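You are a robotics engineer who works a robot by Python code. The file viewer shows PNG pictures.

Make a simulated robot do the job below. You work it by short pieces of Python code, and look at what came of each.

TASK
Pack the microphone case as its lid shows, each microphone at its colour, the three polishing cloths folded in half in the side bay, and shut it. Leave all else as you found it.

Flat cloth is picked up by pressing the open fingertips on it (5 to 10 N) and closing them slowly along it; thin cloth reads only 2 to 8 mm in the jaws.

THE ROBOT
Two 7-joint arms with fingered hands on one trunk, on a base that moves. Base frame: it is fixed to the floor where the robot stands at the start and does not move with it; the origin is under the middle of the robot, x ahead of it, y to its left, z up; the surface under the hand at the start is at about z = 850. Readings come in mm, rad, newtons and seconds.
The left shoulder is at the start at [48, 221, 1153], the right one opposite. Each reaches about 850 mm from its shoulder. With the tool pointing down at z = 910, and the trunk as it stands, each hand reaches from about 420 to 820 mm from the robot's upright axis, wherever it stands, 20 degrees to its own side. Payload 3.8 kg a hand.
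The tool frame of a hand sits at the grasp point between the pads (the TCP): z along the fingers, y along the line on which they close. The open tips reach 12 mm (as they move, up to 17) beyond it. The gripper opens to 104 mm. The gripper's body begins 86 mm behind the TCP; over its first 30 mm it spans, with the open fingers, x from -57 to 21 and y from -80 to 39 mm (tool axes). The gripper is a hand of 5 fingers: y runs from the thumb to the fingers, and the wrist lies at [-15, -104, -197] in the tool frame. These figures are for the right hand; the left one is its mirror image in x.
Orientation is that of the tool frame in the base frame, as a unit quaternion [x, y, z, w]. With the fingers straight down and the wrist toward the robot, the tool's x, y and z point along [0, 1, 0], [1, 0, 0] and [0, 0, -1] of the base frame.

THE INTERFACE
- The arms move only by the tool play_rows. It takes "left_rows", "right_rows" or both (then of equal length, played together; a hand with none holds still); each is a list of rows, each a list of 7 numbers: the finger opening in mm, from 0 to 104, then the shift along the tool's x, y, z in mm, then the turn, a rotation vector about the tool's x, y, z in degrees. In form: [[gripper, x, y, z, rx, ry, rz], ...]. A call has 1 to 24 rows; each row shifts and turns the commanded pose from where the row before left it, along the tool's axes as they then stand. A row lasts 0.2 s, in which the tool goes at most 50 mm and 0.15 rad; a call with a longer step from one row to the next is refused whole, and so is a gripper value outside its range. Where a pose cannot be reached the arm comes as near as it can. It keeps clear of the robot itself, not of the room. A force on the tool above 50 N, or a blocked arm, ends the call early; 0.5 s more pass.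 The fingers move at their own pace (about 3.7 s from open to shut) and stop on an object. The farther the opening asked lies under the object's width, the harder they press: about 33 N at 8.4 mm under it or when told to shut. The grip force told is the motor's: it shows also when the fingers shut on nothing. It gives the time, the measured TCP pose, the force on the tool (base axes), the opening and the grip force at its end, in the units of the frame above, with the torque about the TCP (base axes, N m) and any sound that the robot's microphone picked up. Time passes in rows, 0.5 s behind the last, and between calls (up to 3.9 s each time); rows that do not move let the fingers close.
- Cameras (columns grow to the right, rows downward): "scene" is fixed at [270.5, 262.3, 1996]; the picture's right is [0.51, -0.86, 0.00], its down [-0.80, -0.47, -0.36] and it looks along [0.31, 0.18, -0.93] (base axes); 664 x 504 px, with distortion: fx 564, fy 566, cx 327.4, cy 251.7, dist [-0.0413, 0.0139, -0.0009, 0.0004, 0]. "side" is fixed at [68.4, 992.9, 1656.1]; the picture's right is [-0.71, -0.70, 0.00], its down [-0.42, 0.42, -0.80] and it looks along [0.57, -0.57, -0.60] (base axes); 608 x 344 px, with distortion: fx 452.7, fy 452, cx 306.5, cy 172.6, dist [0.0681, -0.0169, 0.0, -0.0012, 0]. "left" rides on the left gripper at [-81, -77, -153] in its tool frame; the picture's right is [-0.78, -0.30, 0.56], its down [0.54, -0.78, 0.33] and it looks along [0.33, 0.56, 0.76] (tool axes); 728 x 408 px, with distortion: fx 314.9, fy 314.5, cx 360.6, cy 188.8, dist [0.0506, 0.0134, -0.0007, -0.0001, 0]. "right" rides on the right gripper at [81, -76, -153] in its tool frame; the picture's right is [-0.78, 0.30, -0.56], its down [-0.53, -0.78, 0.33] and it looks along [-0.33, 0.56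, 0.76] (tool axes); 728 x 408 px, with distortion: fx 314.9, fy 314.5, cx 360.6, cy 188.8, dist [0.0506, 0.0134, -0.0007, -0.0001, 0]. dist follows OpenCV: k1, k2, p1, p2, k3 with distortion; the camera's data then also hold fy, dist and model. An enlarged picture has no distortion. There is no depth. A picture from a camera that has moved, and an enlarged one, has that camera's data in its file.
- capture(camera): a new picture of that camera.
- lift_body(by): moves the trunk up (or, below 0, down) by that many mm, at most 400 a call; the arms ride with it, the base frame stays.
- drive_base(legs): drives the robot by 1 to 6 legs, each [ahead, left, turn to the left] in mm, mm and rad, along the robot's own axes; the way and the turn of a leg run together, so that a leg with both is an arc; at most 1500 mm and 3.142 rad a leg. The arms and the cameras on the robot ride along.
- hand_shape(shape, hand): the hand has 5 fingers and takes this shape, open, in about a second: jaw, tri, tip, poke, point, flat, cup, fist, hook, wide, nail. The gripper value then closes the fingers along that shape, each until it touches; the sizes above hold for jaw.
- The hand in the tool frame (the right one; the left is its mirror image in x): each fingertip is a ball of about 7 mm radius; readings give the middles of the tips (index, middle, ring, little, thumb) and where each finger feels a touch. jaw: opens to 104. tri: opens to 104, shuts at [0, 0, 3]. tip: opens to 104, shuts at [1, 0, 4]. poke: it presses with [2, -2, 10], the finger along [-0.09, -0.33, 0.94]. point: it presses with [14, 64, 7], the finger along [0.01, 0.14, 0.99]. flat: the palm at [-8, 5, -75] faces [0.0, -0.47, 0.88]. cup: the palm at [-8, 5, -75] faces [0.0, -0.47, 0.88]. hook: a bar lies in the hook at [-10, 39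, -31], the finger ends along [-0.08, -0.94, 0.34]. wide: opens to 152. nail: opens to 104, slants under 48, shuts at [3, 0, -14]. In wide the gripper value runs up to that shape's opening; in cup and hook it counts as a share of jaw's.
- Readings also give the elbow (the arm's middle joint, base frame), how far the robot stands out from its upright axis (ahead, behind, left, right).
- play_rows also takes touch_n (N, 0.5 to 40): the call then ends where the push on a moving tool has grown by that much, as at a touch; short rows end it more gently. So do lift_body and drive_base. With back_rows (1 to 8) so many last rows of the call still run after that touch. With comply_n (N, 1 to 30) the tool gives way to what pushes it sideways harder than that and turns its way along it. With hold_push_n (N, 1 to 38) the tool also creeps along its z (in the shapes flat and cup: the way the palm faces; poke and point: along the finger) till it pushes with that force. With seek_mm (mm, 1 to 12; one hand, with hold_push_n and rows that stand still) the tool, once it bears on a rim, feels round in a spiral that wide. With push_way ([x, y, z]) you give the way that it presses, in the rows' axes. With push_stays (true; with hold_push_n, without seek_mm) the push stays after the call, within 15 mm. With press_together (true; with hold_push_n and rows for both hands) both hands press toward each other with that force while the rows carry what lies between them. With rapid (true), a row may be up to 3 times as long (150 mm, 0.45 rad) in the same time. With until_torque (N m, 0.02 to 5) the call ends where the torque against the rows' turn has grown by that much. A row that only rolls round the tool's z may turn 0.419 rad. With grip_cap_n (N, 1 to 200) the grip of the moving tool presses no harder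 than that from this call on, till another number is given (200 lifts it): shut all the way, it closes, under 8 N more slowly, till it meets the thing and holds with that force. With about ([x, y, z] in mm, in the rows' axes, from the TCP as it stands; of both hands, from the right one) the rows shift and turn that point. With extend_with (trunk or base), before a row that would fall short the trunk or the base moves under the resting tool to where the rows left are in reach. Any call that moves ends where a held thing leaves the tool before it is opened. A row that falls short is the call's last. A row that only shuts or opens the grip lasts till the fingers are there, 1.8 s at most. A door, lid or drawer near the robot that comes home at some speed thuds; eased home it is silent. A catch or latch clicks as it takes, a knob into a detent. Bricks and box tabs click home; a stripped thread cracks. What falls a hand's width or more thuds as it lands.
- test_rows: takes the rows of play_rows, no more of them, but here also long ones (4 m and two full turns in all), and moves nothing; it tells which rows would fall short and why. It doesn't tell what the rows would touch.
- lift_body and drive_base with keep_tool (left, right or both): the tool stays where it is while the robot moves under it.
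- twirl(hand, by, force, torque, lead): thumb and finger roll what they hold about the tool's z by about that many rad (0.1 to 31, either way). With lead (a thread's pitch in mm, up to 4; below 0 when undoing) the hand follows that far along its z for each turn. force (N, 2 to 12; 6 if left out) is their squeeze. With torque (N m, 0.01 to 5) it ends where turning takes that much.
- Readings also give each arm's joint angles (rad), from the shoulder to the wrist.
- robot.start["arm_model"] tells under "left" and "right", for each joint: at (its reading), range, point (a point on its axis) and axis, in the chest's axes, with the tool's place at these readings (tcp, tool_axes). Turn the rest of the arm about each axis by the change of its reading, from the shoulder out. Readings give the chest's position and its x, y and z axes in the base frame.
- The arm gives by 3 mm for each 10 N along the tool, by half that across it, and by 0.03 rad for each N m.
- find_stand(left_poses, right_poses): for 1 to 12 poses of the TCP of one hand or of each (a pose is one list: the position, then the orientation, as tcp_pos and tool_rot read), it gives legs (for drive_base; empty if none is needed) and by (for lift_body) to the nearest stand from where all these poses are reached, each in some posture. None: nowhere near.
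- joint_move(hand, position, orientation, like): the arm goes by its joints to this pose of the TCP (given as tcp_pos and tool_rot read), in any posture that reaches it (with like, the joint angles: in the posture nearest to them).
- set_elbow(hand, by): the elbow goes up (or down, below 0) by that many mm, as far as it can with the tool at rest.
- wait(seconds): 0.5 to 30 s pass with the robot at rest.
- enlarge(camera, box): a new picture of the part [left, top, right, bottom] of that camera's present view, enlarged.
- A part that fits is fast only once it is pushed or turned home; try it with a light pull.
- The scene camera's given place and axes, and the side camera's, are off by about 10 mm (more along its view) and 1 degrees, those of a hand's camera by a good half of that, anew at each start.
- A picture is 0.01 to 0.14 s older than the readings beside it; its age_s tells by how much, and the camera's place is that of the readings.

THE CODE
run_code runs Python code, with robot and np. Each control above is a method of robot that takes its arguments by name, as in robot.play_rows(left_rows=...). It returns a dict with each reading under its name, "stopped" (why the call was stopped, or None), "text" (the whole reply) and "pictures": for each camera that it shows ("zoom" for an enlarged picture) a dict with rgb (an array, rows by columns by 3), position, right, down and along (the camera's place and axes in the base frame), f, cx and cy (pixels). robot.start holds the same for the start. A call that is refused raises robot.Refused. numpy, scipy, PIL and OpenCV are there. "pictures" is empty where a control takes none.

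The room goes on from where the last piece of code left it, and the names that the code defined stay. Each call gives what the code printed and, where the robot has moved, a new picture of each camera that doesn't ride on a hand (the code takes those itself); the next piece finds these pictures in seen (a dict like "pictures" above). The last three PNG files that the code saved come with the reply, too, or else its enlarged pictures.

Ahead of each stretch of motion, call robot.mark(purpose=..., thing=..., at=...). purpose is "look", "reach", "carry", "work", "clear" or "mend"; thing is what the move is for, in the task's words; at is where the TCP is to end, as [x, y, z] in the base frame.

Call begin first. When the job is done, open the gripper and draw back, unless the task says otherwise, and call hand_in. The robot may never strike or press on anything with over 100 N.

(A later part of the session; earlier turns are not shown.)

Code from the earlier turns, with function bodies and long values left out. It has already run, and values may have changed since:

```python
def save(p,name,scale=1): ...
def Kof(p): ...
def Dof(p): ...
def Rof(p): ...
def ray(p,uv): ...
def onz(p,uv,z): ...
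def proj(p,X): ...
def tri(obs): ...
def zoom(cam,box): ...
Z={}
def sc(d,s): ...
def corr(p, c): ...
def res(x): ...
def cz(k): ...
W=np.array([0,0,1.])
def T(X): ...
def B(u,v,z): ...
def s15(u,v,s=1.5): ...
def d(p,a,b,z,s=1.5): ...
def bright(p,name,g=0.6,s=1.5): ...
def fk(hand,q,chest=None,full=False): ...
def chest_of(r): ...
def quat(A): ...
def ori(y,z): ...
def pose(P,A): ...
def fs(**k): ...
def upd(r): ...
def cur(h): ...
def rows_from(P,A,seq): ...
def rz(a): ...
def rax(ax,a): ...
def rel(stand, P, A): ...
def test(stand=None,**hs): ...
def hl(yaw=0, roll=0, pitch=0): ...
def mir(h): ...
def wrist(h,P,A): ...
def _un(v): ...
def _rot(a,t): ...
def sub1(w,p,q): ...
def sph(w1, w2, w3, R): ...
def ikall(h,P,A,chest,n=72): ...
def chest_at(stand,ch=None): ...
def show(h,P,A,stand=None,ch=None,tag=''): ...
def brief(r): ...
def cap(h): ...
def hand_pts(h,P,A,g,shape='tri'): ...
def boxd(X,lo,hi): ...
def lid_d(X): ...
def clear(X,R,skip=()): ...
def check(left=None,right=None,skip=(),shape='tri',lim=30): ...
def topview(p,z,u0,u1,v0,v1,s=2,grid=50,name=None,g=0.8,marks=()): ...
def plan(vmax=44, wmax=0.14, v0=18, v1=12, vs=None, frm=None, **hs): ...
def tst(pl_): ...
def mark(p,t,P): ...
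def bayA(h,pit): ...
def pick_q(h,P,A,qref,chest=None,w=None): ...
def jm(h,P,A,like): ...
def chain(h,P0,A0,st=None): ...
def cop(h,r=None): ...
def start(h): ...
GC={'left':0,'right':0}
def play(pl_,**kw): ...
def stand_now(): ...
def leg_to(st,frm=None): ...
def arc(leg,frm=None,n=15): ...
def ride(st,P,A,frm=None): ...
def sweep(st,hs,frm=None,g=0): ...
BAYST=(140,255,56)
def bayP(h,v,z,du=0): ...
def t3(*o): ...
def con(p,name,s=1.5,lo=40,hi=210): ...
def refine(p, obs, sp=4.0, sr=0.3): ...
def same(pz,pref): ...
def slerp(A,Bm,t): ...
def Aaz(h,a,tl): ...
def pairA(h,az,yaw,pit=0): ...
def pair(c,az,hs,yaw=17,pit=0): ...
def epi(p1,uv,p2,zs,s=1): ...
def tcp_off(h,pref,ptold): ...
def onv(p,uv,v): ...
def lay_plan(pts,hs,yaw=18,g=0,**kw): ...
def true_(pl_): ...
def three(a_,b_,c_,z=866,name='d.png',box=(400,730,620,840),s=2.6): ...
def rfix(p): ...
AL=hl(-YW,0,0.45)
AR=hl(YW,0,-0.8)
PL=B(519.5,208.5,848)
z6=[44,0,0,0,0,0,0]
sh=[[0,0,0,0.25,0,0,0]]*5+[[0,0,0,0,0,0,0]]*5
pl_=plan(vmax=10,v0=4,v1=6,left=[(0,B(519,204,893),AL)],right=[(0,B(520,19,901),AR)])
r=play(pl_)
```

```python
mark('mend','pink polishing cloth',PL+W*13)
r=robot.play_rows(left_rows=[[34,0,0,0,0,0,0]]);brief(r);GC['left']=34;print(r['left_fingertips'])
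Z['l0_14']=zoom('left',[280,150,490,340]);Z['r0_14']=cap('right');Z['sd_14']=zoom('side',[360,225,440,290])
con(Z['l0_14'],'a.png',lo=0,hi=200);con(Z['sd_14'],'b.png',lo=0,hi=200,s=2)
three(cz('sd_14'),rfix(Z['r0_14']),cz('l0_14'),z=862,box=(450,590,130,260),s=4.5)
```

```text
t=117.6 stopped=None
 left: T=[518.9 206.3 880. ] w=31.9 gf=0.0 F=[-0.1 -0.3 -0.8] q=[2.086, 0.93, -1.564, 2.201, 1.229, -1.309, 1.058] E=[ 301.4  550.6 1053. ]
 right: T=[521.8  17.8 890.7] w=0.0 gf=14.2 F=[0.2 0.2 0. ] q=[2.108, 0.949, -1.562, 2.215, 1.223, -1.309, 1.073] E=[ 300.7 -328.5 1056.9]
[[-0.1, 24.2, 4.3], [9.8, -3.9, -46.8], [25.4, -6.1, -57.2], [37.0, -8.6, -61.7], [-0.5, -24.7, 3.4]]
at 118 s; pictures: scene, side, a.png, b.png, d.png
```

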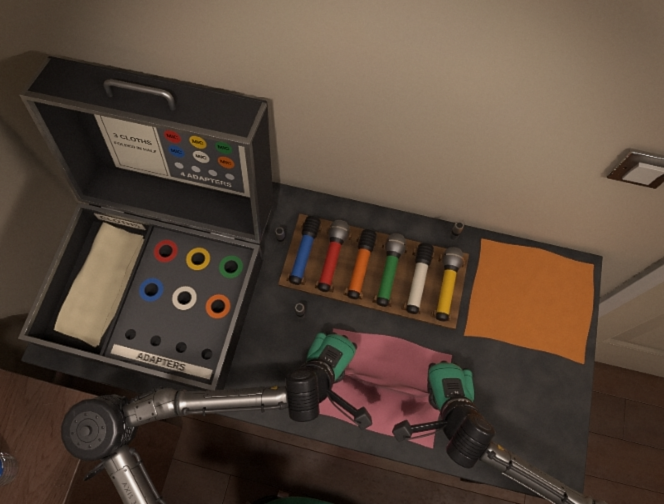

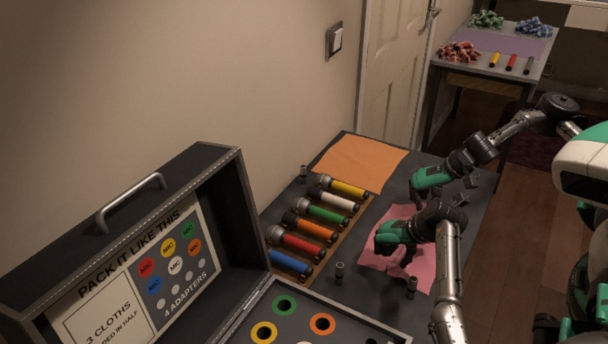

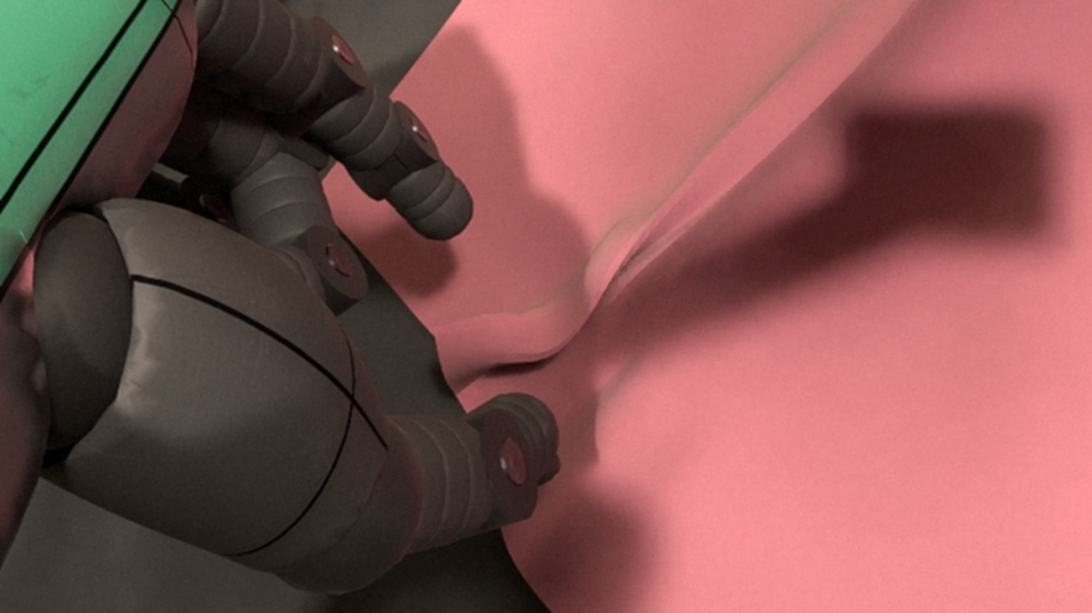

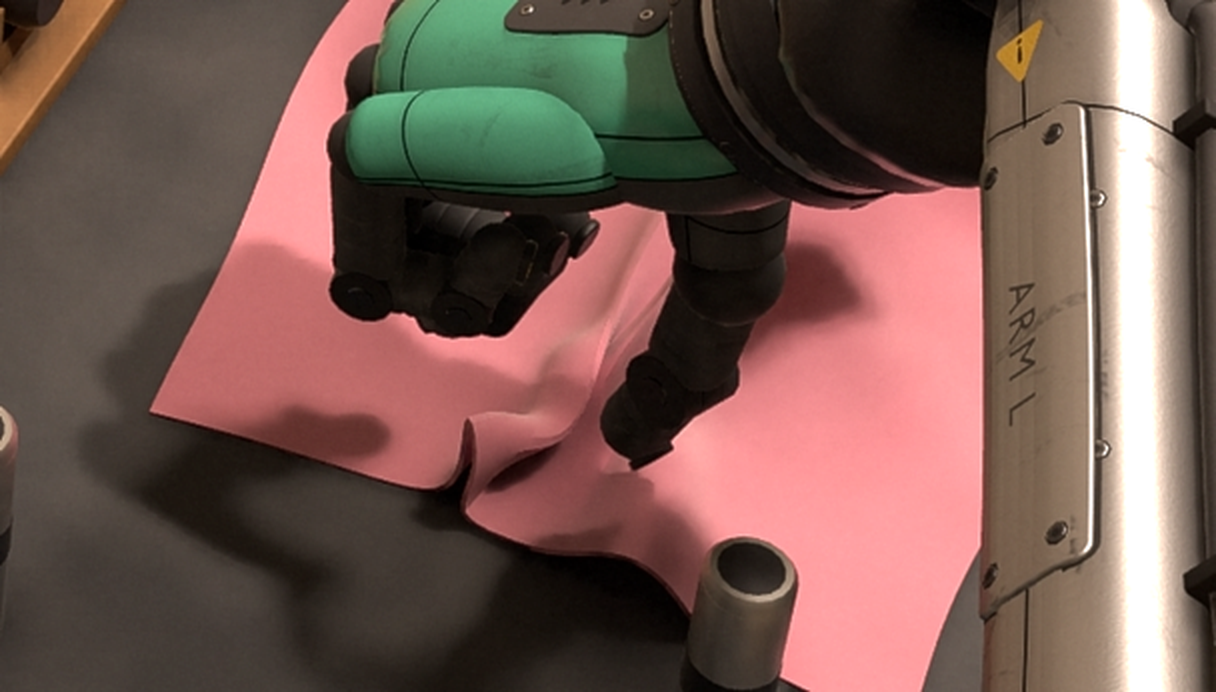

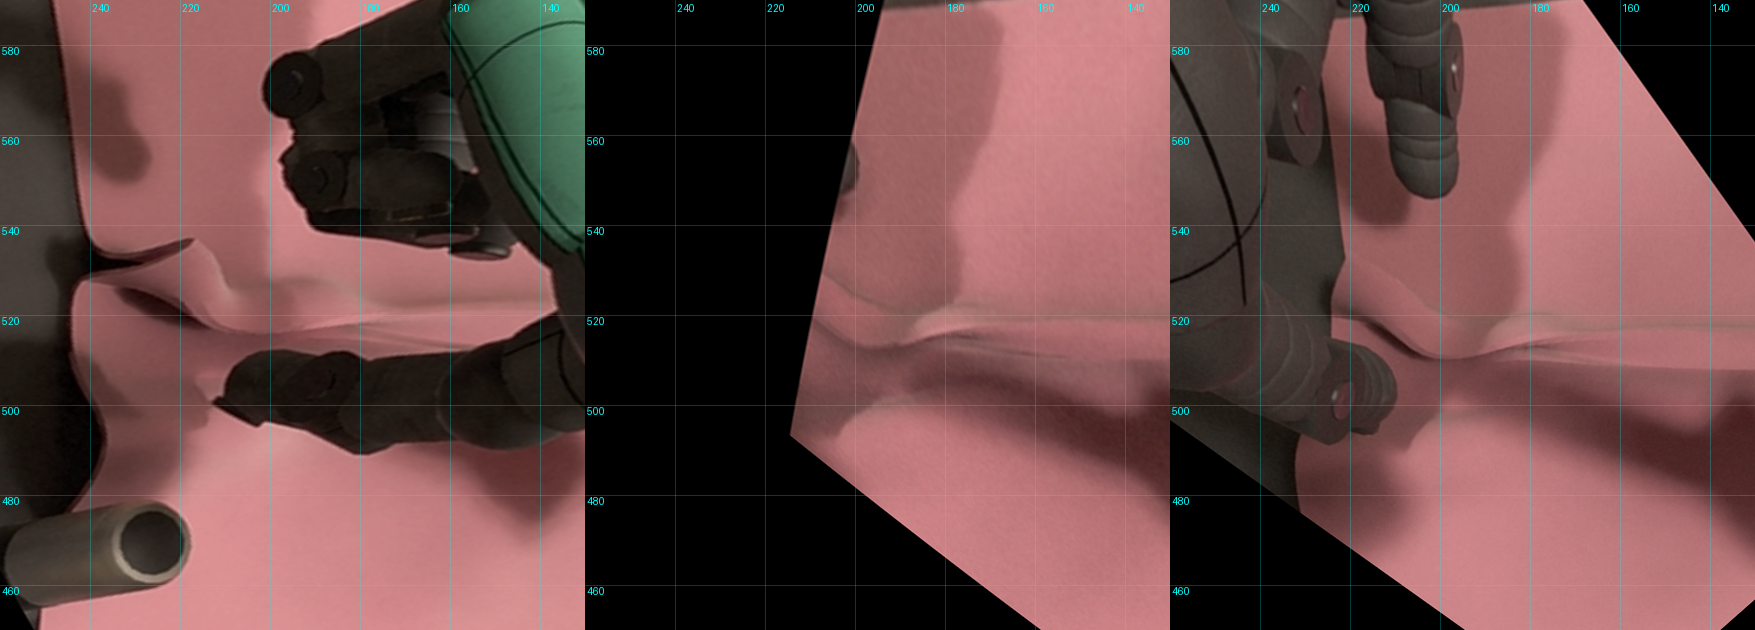

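```python
t3((cz('sd_14'),s15(470,418,2)),(cz('l0_14'),s15(437,345)))
t3((cz('sd_14'),s15(580,418,2)),(cz('l0_14'),s15(560,345)))
pl_=plan(vmax=10,v0=6,v1=4,left=[(34,B(515.5,204,860.5),hl(-18,0,0.3))]);r=play(pl_)
r=robot.play_rows(left_rows=[[0,0,0,0,0,0,0]]*9,grip_cap_n=14);brief(r);GC['left']=0;print(r['left_fingertips'])
con(zoom('left',[280,150,490,340]),'a.png',lo=0,hi=200);con(zoom('side',[360,225,440,290]),'b.png',lo=0,hi=200,s=2)
```

```text
[533.  220.5 864.1] [3.0, 3.0]
[515.1 201.5 857.5] [1.6, 1.6]
t=118.6 stopped=None
 left: T=[515.3 203.8 861.1] w=31.5 gf=0.0 F=[-0.1 -0.1 -0.5] q=[2.042, 0.951, -1.583, 2.232, 1.173, -1.255, 1.042] E=[ 298.3  554.7 1042.9]
 right: T=[521.7  17.7 890.7] w=0.0 gf=13.8 F=[ 0.4  0.2 -0.1] q=[2.108, 0.949, -1.562, 2.215, 1.223, -1.309, 1.073] E=[ 300.7 -328.5 1056.9]
  err left [-0.2 -0.2  0.6] 0.2
["left joints allow a turn about the tool's z of: [3.665, -2.618]"]
t=121.9 stopped=None
 left: T=[515.2 203.8 861.3] w=0.0 gf=14.2 F=[-0.6 -0.3  0.5] q=[2.042, 0.951, -1.583, 2.231, 1.173, -1.255, 1.042] E=[ 298.3  555.  1043.9]
 right: T=[521.7  17.8 890.6] w=0.0 gf=14.3 F=[ 0.1  0.3 -0.2] q=[2.107, 0.949, -1.562, 2.215, 1.223, -1.307, 1.073] E=[ 301.2 -328.4 1055.8]
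[[-1.3, 3.7, 3.6], [8.4, -2.8, -57.6], [24.7, -3.7, -64.8], [36.4, -5.6, -70.7], [0.1, -9.7, 4.4]]
at 122 s; pictures: scene, side, a.png, b.png
```

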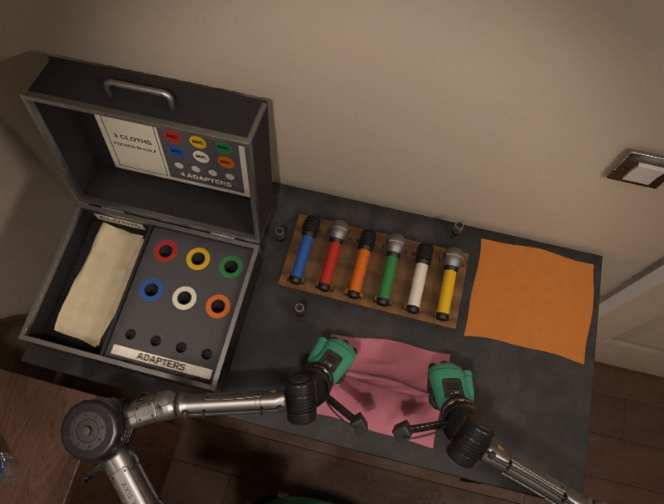

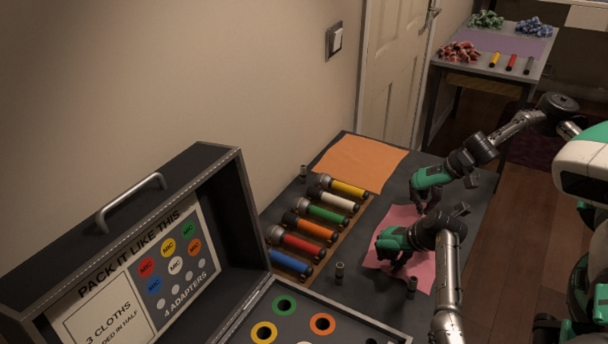

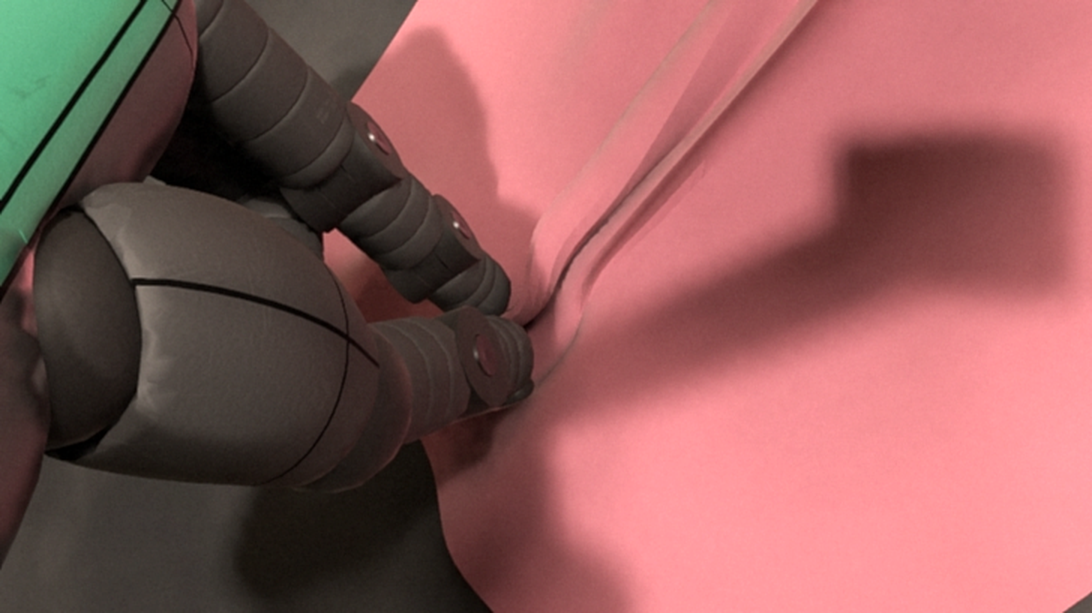

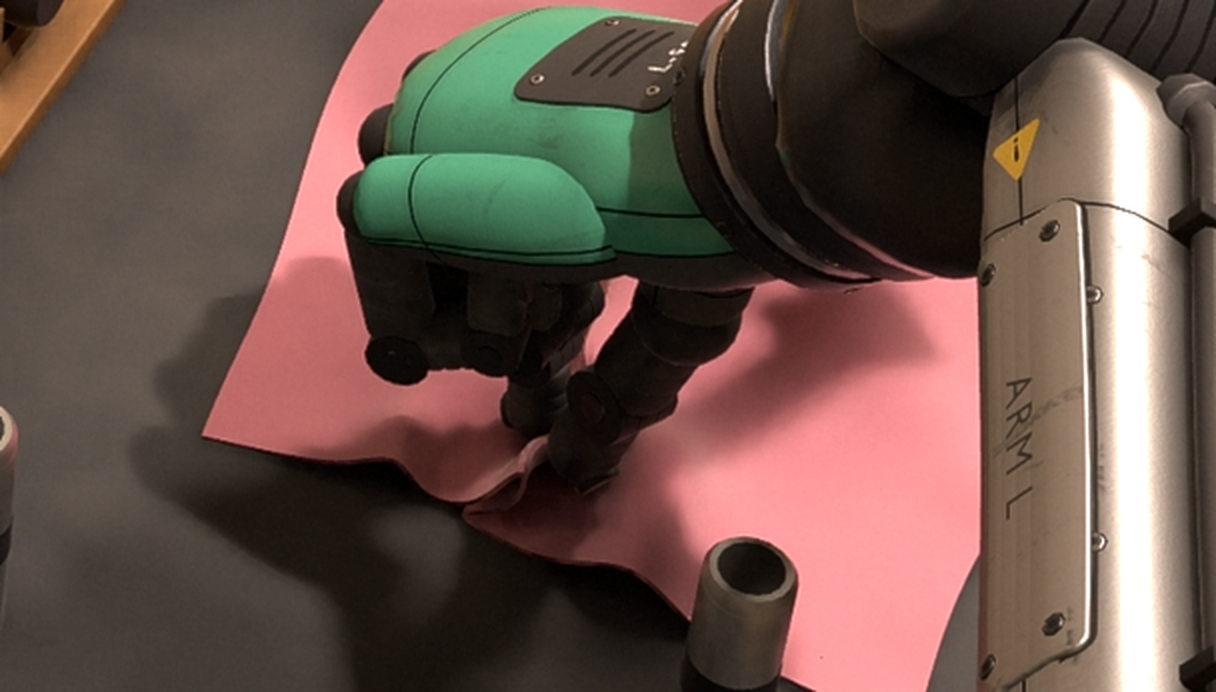

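```python
mark('carry','pink polishing cloth',PL+W*200)
pl_=plan(vmax=10,v0=4,v1=6,left=[(0,B(517,203,903),hl(-16,0,0))],right=[(0,B(522,18.5,910),hl(16,0,0))])
r=play(pl_);print(r['left_fingertips'],r['right_fingertips'])
con(zoom('left',[300,190,420,300]),'a.png',lo=0,hi=200);con(zoom('right',[290,190,410,300]),'b.png',lo=0,hi=200);con(zoom('side',[350,175,470,290]),'c.png',lo=0,hi=220,s=2)
```

```text
t=123.3 stopped=None
 left: T=[516.9 202.7 902.6] w=0.0 gf=14.4 F=[ 0.  -0.2 -0.6] q=[2.098, 0.93, -1.511, 2.203, 1.262, -1.33, 1.038] E=[ 300.5  550.9 1057.1]
 right: T=[521.3  18.1 910.4] w=0.0 gf=13.4 F=[-0.   0.3 -0.1] q=[2.133, 0.942, -1.524, 2.189, 1.288, -1.333, 1.026] E=[ 301.5 -326.4 1063. ]
  err left [-0.1 -0.3 -0.4] 0.3
  err right [-0.7 -0.4  0.4] 0.2
["left joints allow a turn about the tool's z of: [3.665, -2.618]", "right joints allow a turn about the tool's z of: [2.618, -3.665]"]
[[-1.3, 3.7, 3.6], [8.4, -2.8, -57.6], [24.7, -3.7, -64.8], [36.4, -5.6, -70.7], [0.7, -9.0, 4.4]] [[3.6, -1.3, 3.6], [-8.2, -2.3, -58.8], [-24.7, -4.3, -65.0], [-37.3, -5.7, -69.1], [-0.8, -13.5, 3.6]]
at 123 s; pictures: scene, side, a.png, b.png, c.png
```

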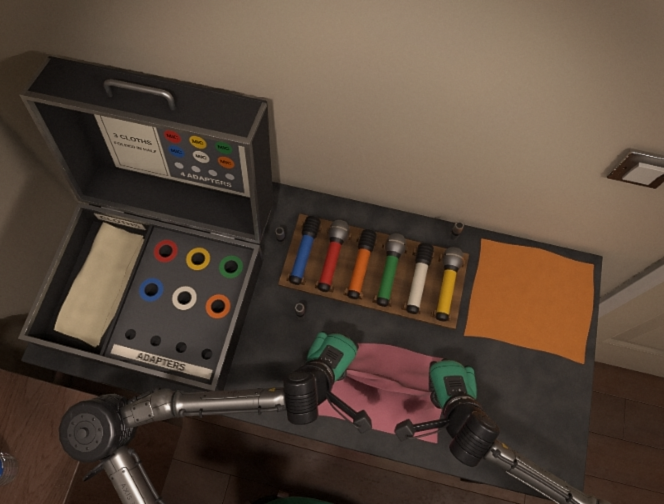

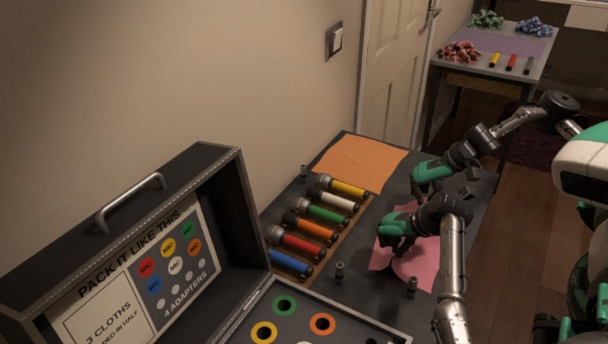

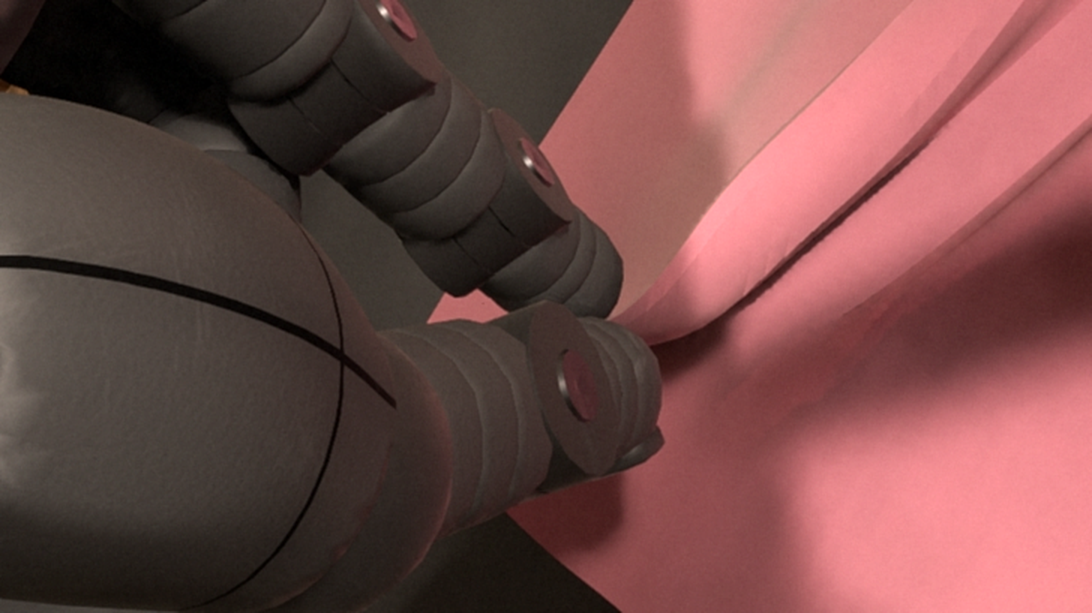

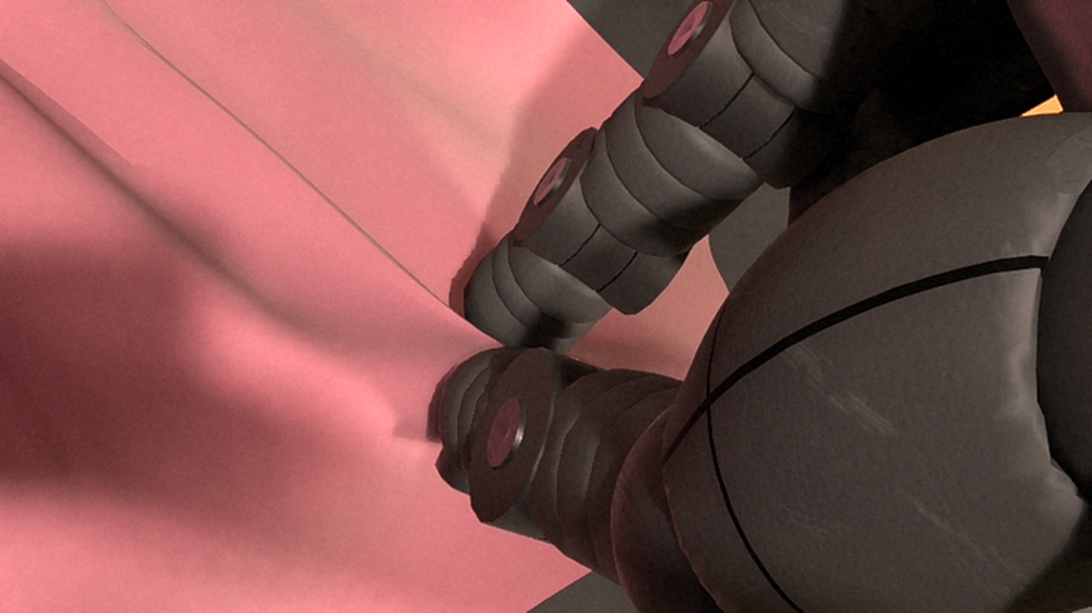

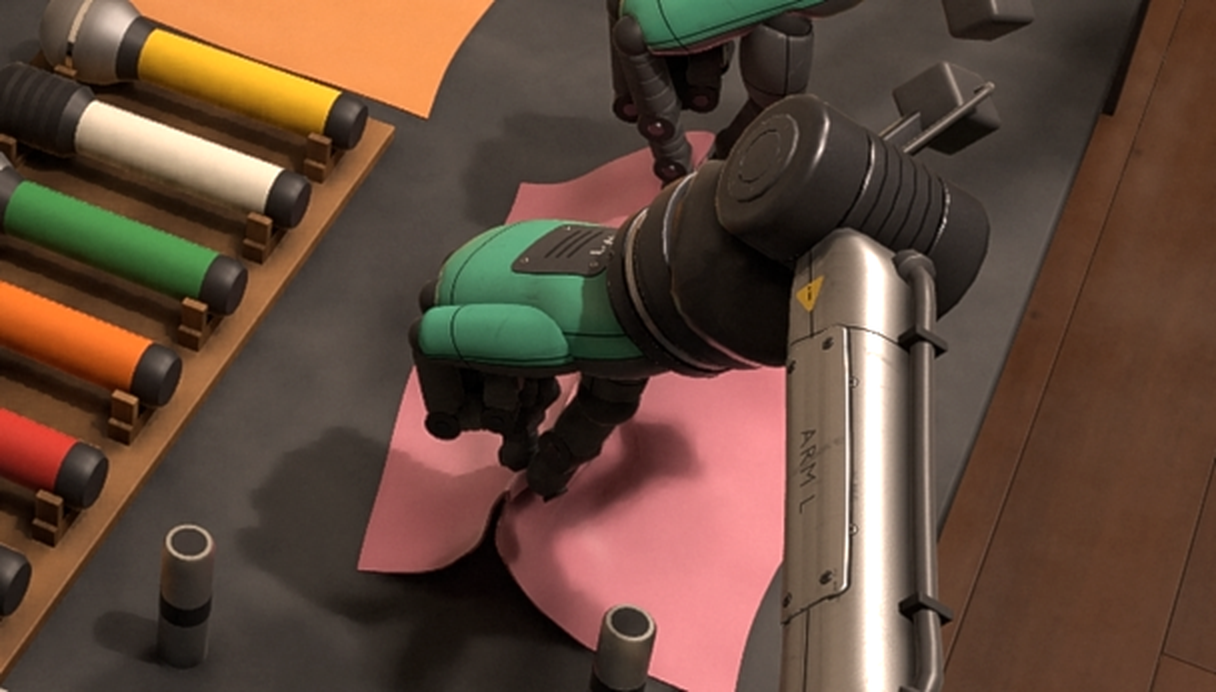

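```python
pp=pair(B(530,110.5,1065),0,92.5,16)
pl_=plan(vmax=24,v0=6,v1=6,left=[(0,B(518,203,985),hl(-16,0,0)),(0,)+pp['left']],right=[(0,B(520,18.5,993),hl(16,0,0)),(0,)+pp['right']])
print(check(**true_(pl_),lim=40));r=play(pl_);print(r['left_fingertips'],r['right_fingertips'])
con(cap('left'),'a.png',lo=0,hi=220);con(cap('right'),'b.png',lo=0,hi=220);con(zoom('side',[330,130,480,280]),'c.png',lo=0,hi=220,s=2)
lg=sweep(BAYST,{h:cur(h) for h in('left','right')})
```

```text
{'self': (13, 2)}
t=125.5 stopped=None
 left: T=[ 530.5  202.9 1063.9] w=0.0 gf=14.4 F=[-0.1 -0.2 -0.4] q=[2.353, 0.773, -1.356, 1.864, 1.573, -1.552, 0.846] E=[ 308.5  517.6 1123. ]
 right: T=[ 530.2   17.9 1072.3] w=0.0 gf=14.4 F=[-0.   0.3 -0.4] q=[2.372, 0.785, -1.356, 1.854, 1.588, -1.567, 0.838] E=[ 309.4 -294.5 1125.2]
  err left [ 0.5 -0.1 -0.1] 0.2
  err right [ 0.2 -0.1  0.3] 0.0
["left joints allow a turn about the tool's z of: [2.094, -2.094]", "right joints allow a turn about the tool's z of: [2.094, -2.094]"]
[[-1.3, 3.7, 3.6], [8.4, -2.8, -57.6], [24.7, -3.7, -64.8], [36.4, -5.6, -70.7], [0.7, -9.0, 4.4]] [[3.6, -1.3, 3.6], [-8.2, -2.3, -58.8], [-24.7, -4.3, -65.0], [-37.3, -5.7, -69.1], [-0.8, -13.5, 3.6]]
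leg [188.8  69.4   1. ]
{'self': (14, 0)}
base max v 561.0 to leg 189.0
at 126 s; pictures: scene, side, a.png, b.png, c.png
```

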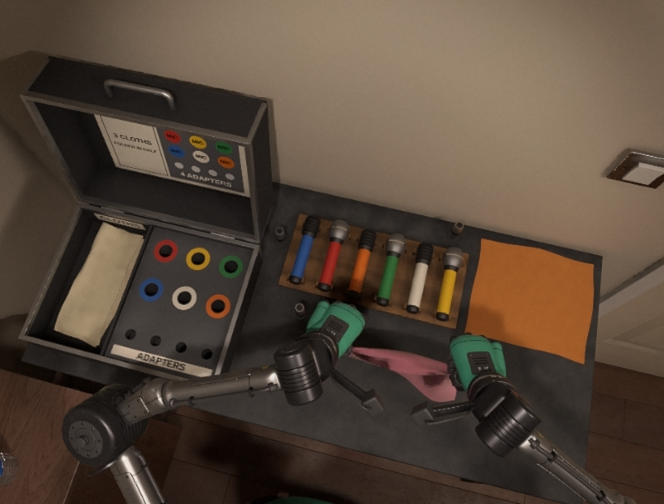

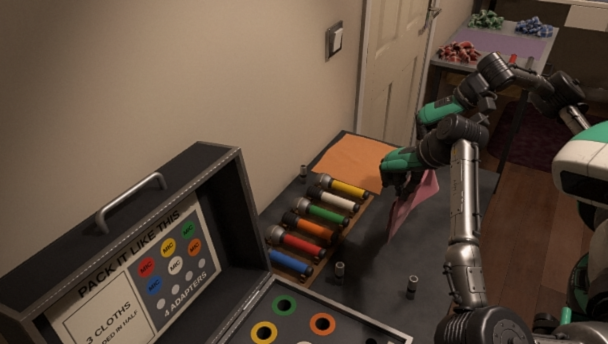

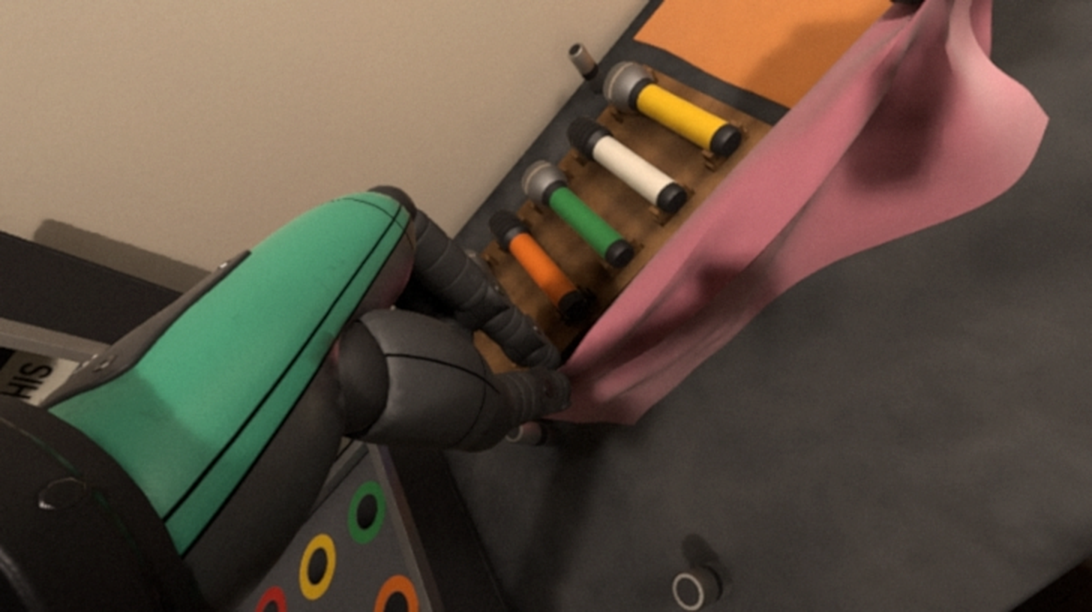

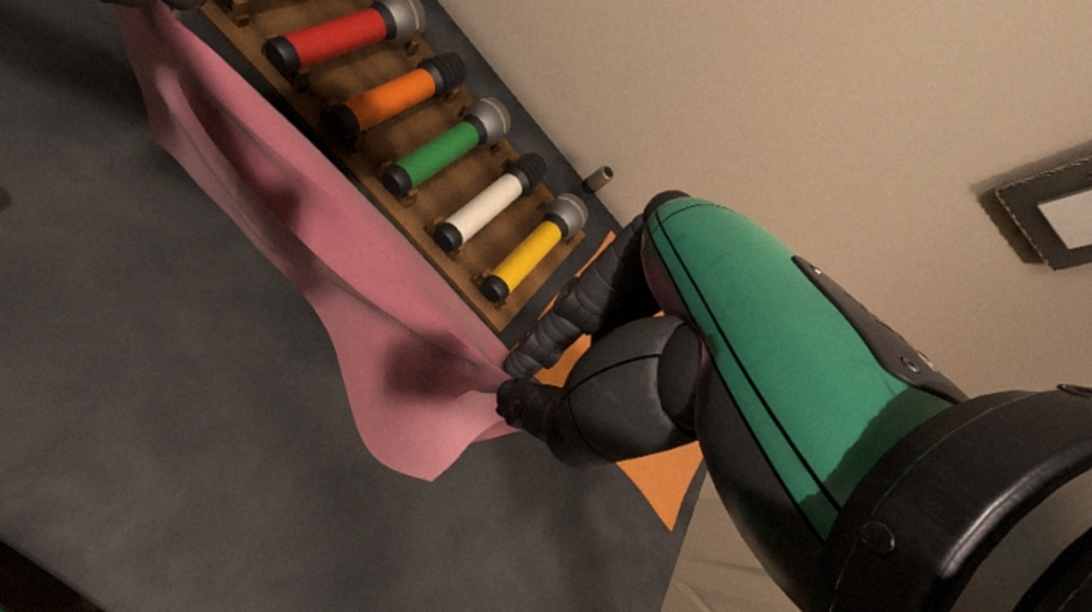

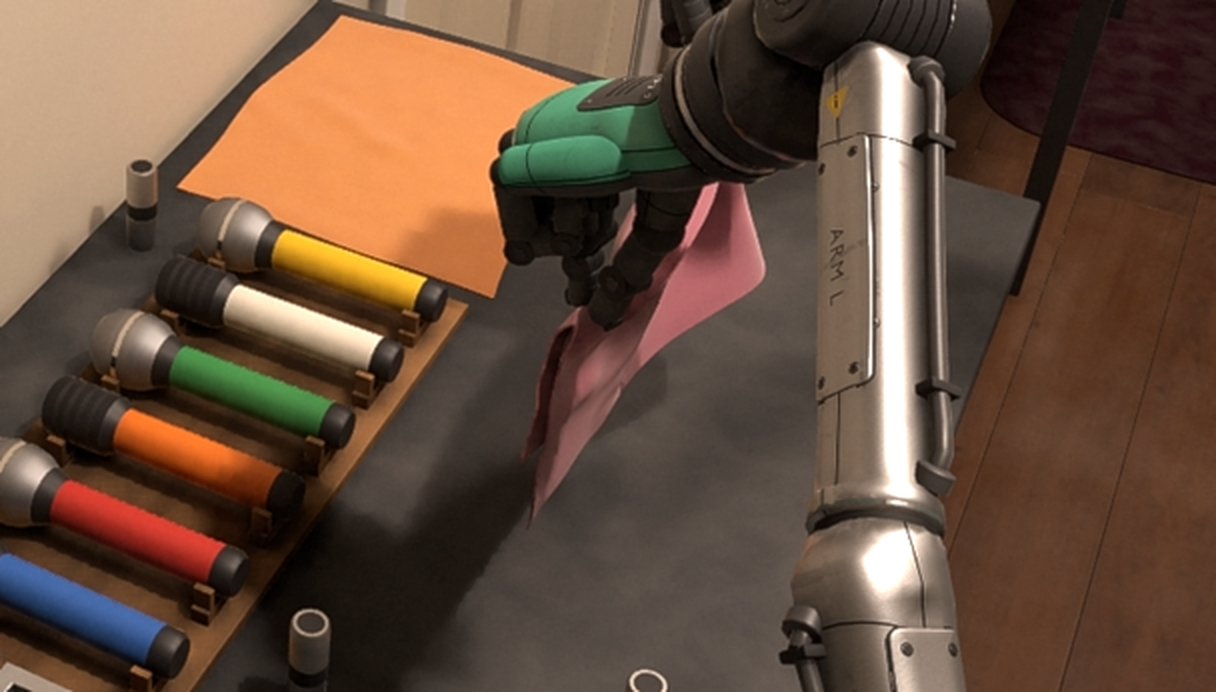

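```python
Z['l0_15']=cap('left');Z['r0_15']=cap('right');Z['sd_15']=zoom('side',[330,130,480,280]);Z['sc_15']=zoom('scene',[330,320,480,430])
pl=cz('l0_15');pr=rfix(Z['r0_15']);ps=cz('sd_15')
a_=t3((pl,s15(635,424)),(pr,s15(155,140)),(ps,s15(530,527,2)))
for v in(235,228,220,212): print(v,onv(ps,s15(522,462,2),v))
t3((pl,s15(1048,119)),(pr,s15(433,480)))
con(Z['sc_15'],'a.png',lo=0,hi=220);con(zoom('side',[375,195,415,245]),'b.png',lo=0,hi=180,s=2);con(zoom('right',[270,220,380,340]),'c.png',lo=0,hi=200)
```

```text
[539.7 221.6 929.3] [0.9, 0.8, 0.7]
235 [545.  235.  981.4]
228 [547.  228.  974.6]
220 [549.4 220.  966.8]
212 [551.7 212.  959.1]
[498.2  -0.6 976.9] [0.8, 0.8]
at 126 s; pictures: a.png, b.png, c.png
```

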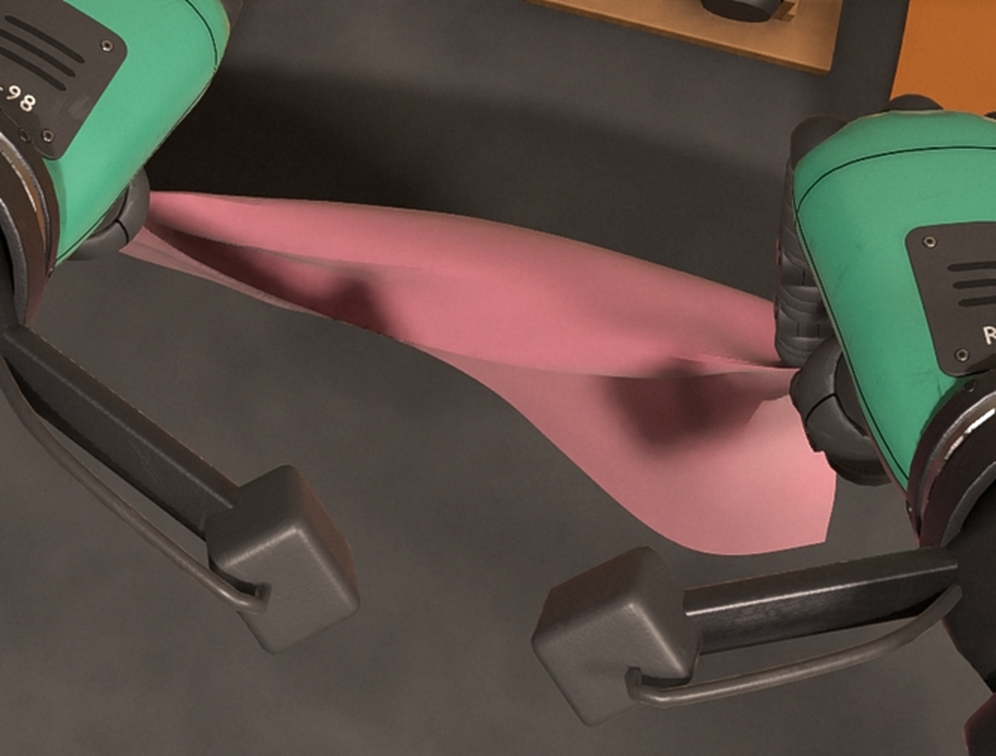

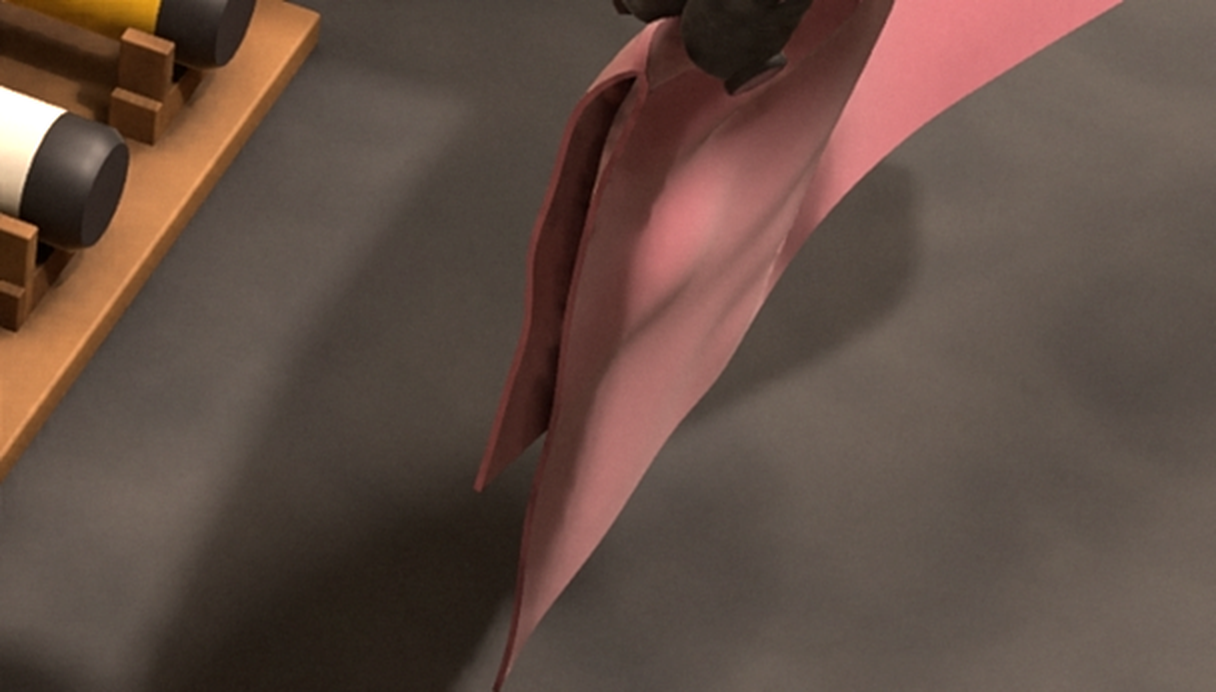

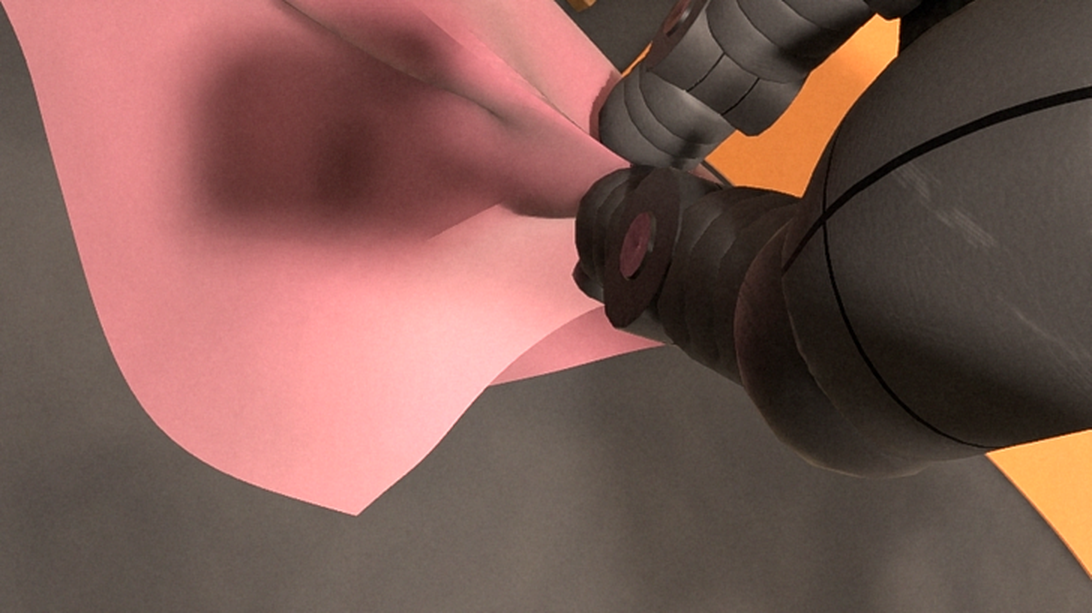

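```python
A_l=hl(-16);A_r=hl(16)
mark('mend','pink polishing cloth',B(525,203,870))
pl_=plan(vmax=18,v0=6,v1=4,vs=[16,10,10],left=[(0,B(528,203,990),A_l),(0,B(552,200,956),A_l),(0,B(526,203,922),A_l)],right=[(0,B(530,18,998),A_r),(0,B(506,21,964),A_r),(0,B(530,18,930),A_r)])
print(check(**true_(pl_),lim=40));r=play(pl_)
con(cap('left'),'a.png',lo=0,hi=220);con(cap('right'),'b.png',lo=0,hi=220);con(zoom('side',[330,160,480,300]),'c.png',lo=0,hi=220,s=2)
```

```text
{'self': (13, 5)}
t=129.6 stopped=None
 left: T=[525.4 202.7 922.1] w=0.0 gf=13.7 F=[-0.1 -0.5 -0.6] q=[2.145, 0.908, -1.503, 2.149, 1.319, -1.346, 1.002] E=[ 303.3  546.  1066.8]
 right: T=[529.9  18.4 929.4] w=0.0 gf=14.1 F=[0. 0. 0.] q=[2.155, 0.918, -1.494, 2.135, 1.333, -1.358, 0.988] E=[ 305.7 -322.4 1067.9]
  err left [-0.6 -0.3  0.1] 0.2
  err right [-0.1  0.4 -0.6] 0.2
["left joints allow a turn about the tool's z of: [3.491, -2.618]", "right joints allow a turn about the tool's z of: [2.618, -3.491]"]
at 130 s; pictures: scene, side, a.png, b.png, c.png
```

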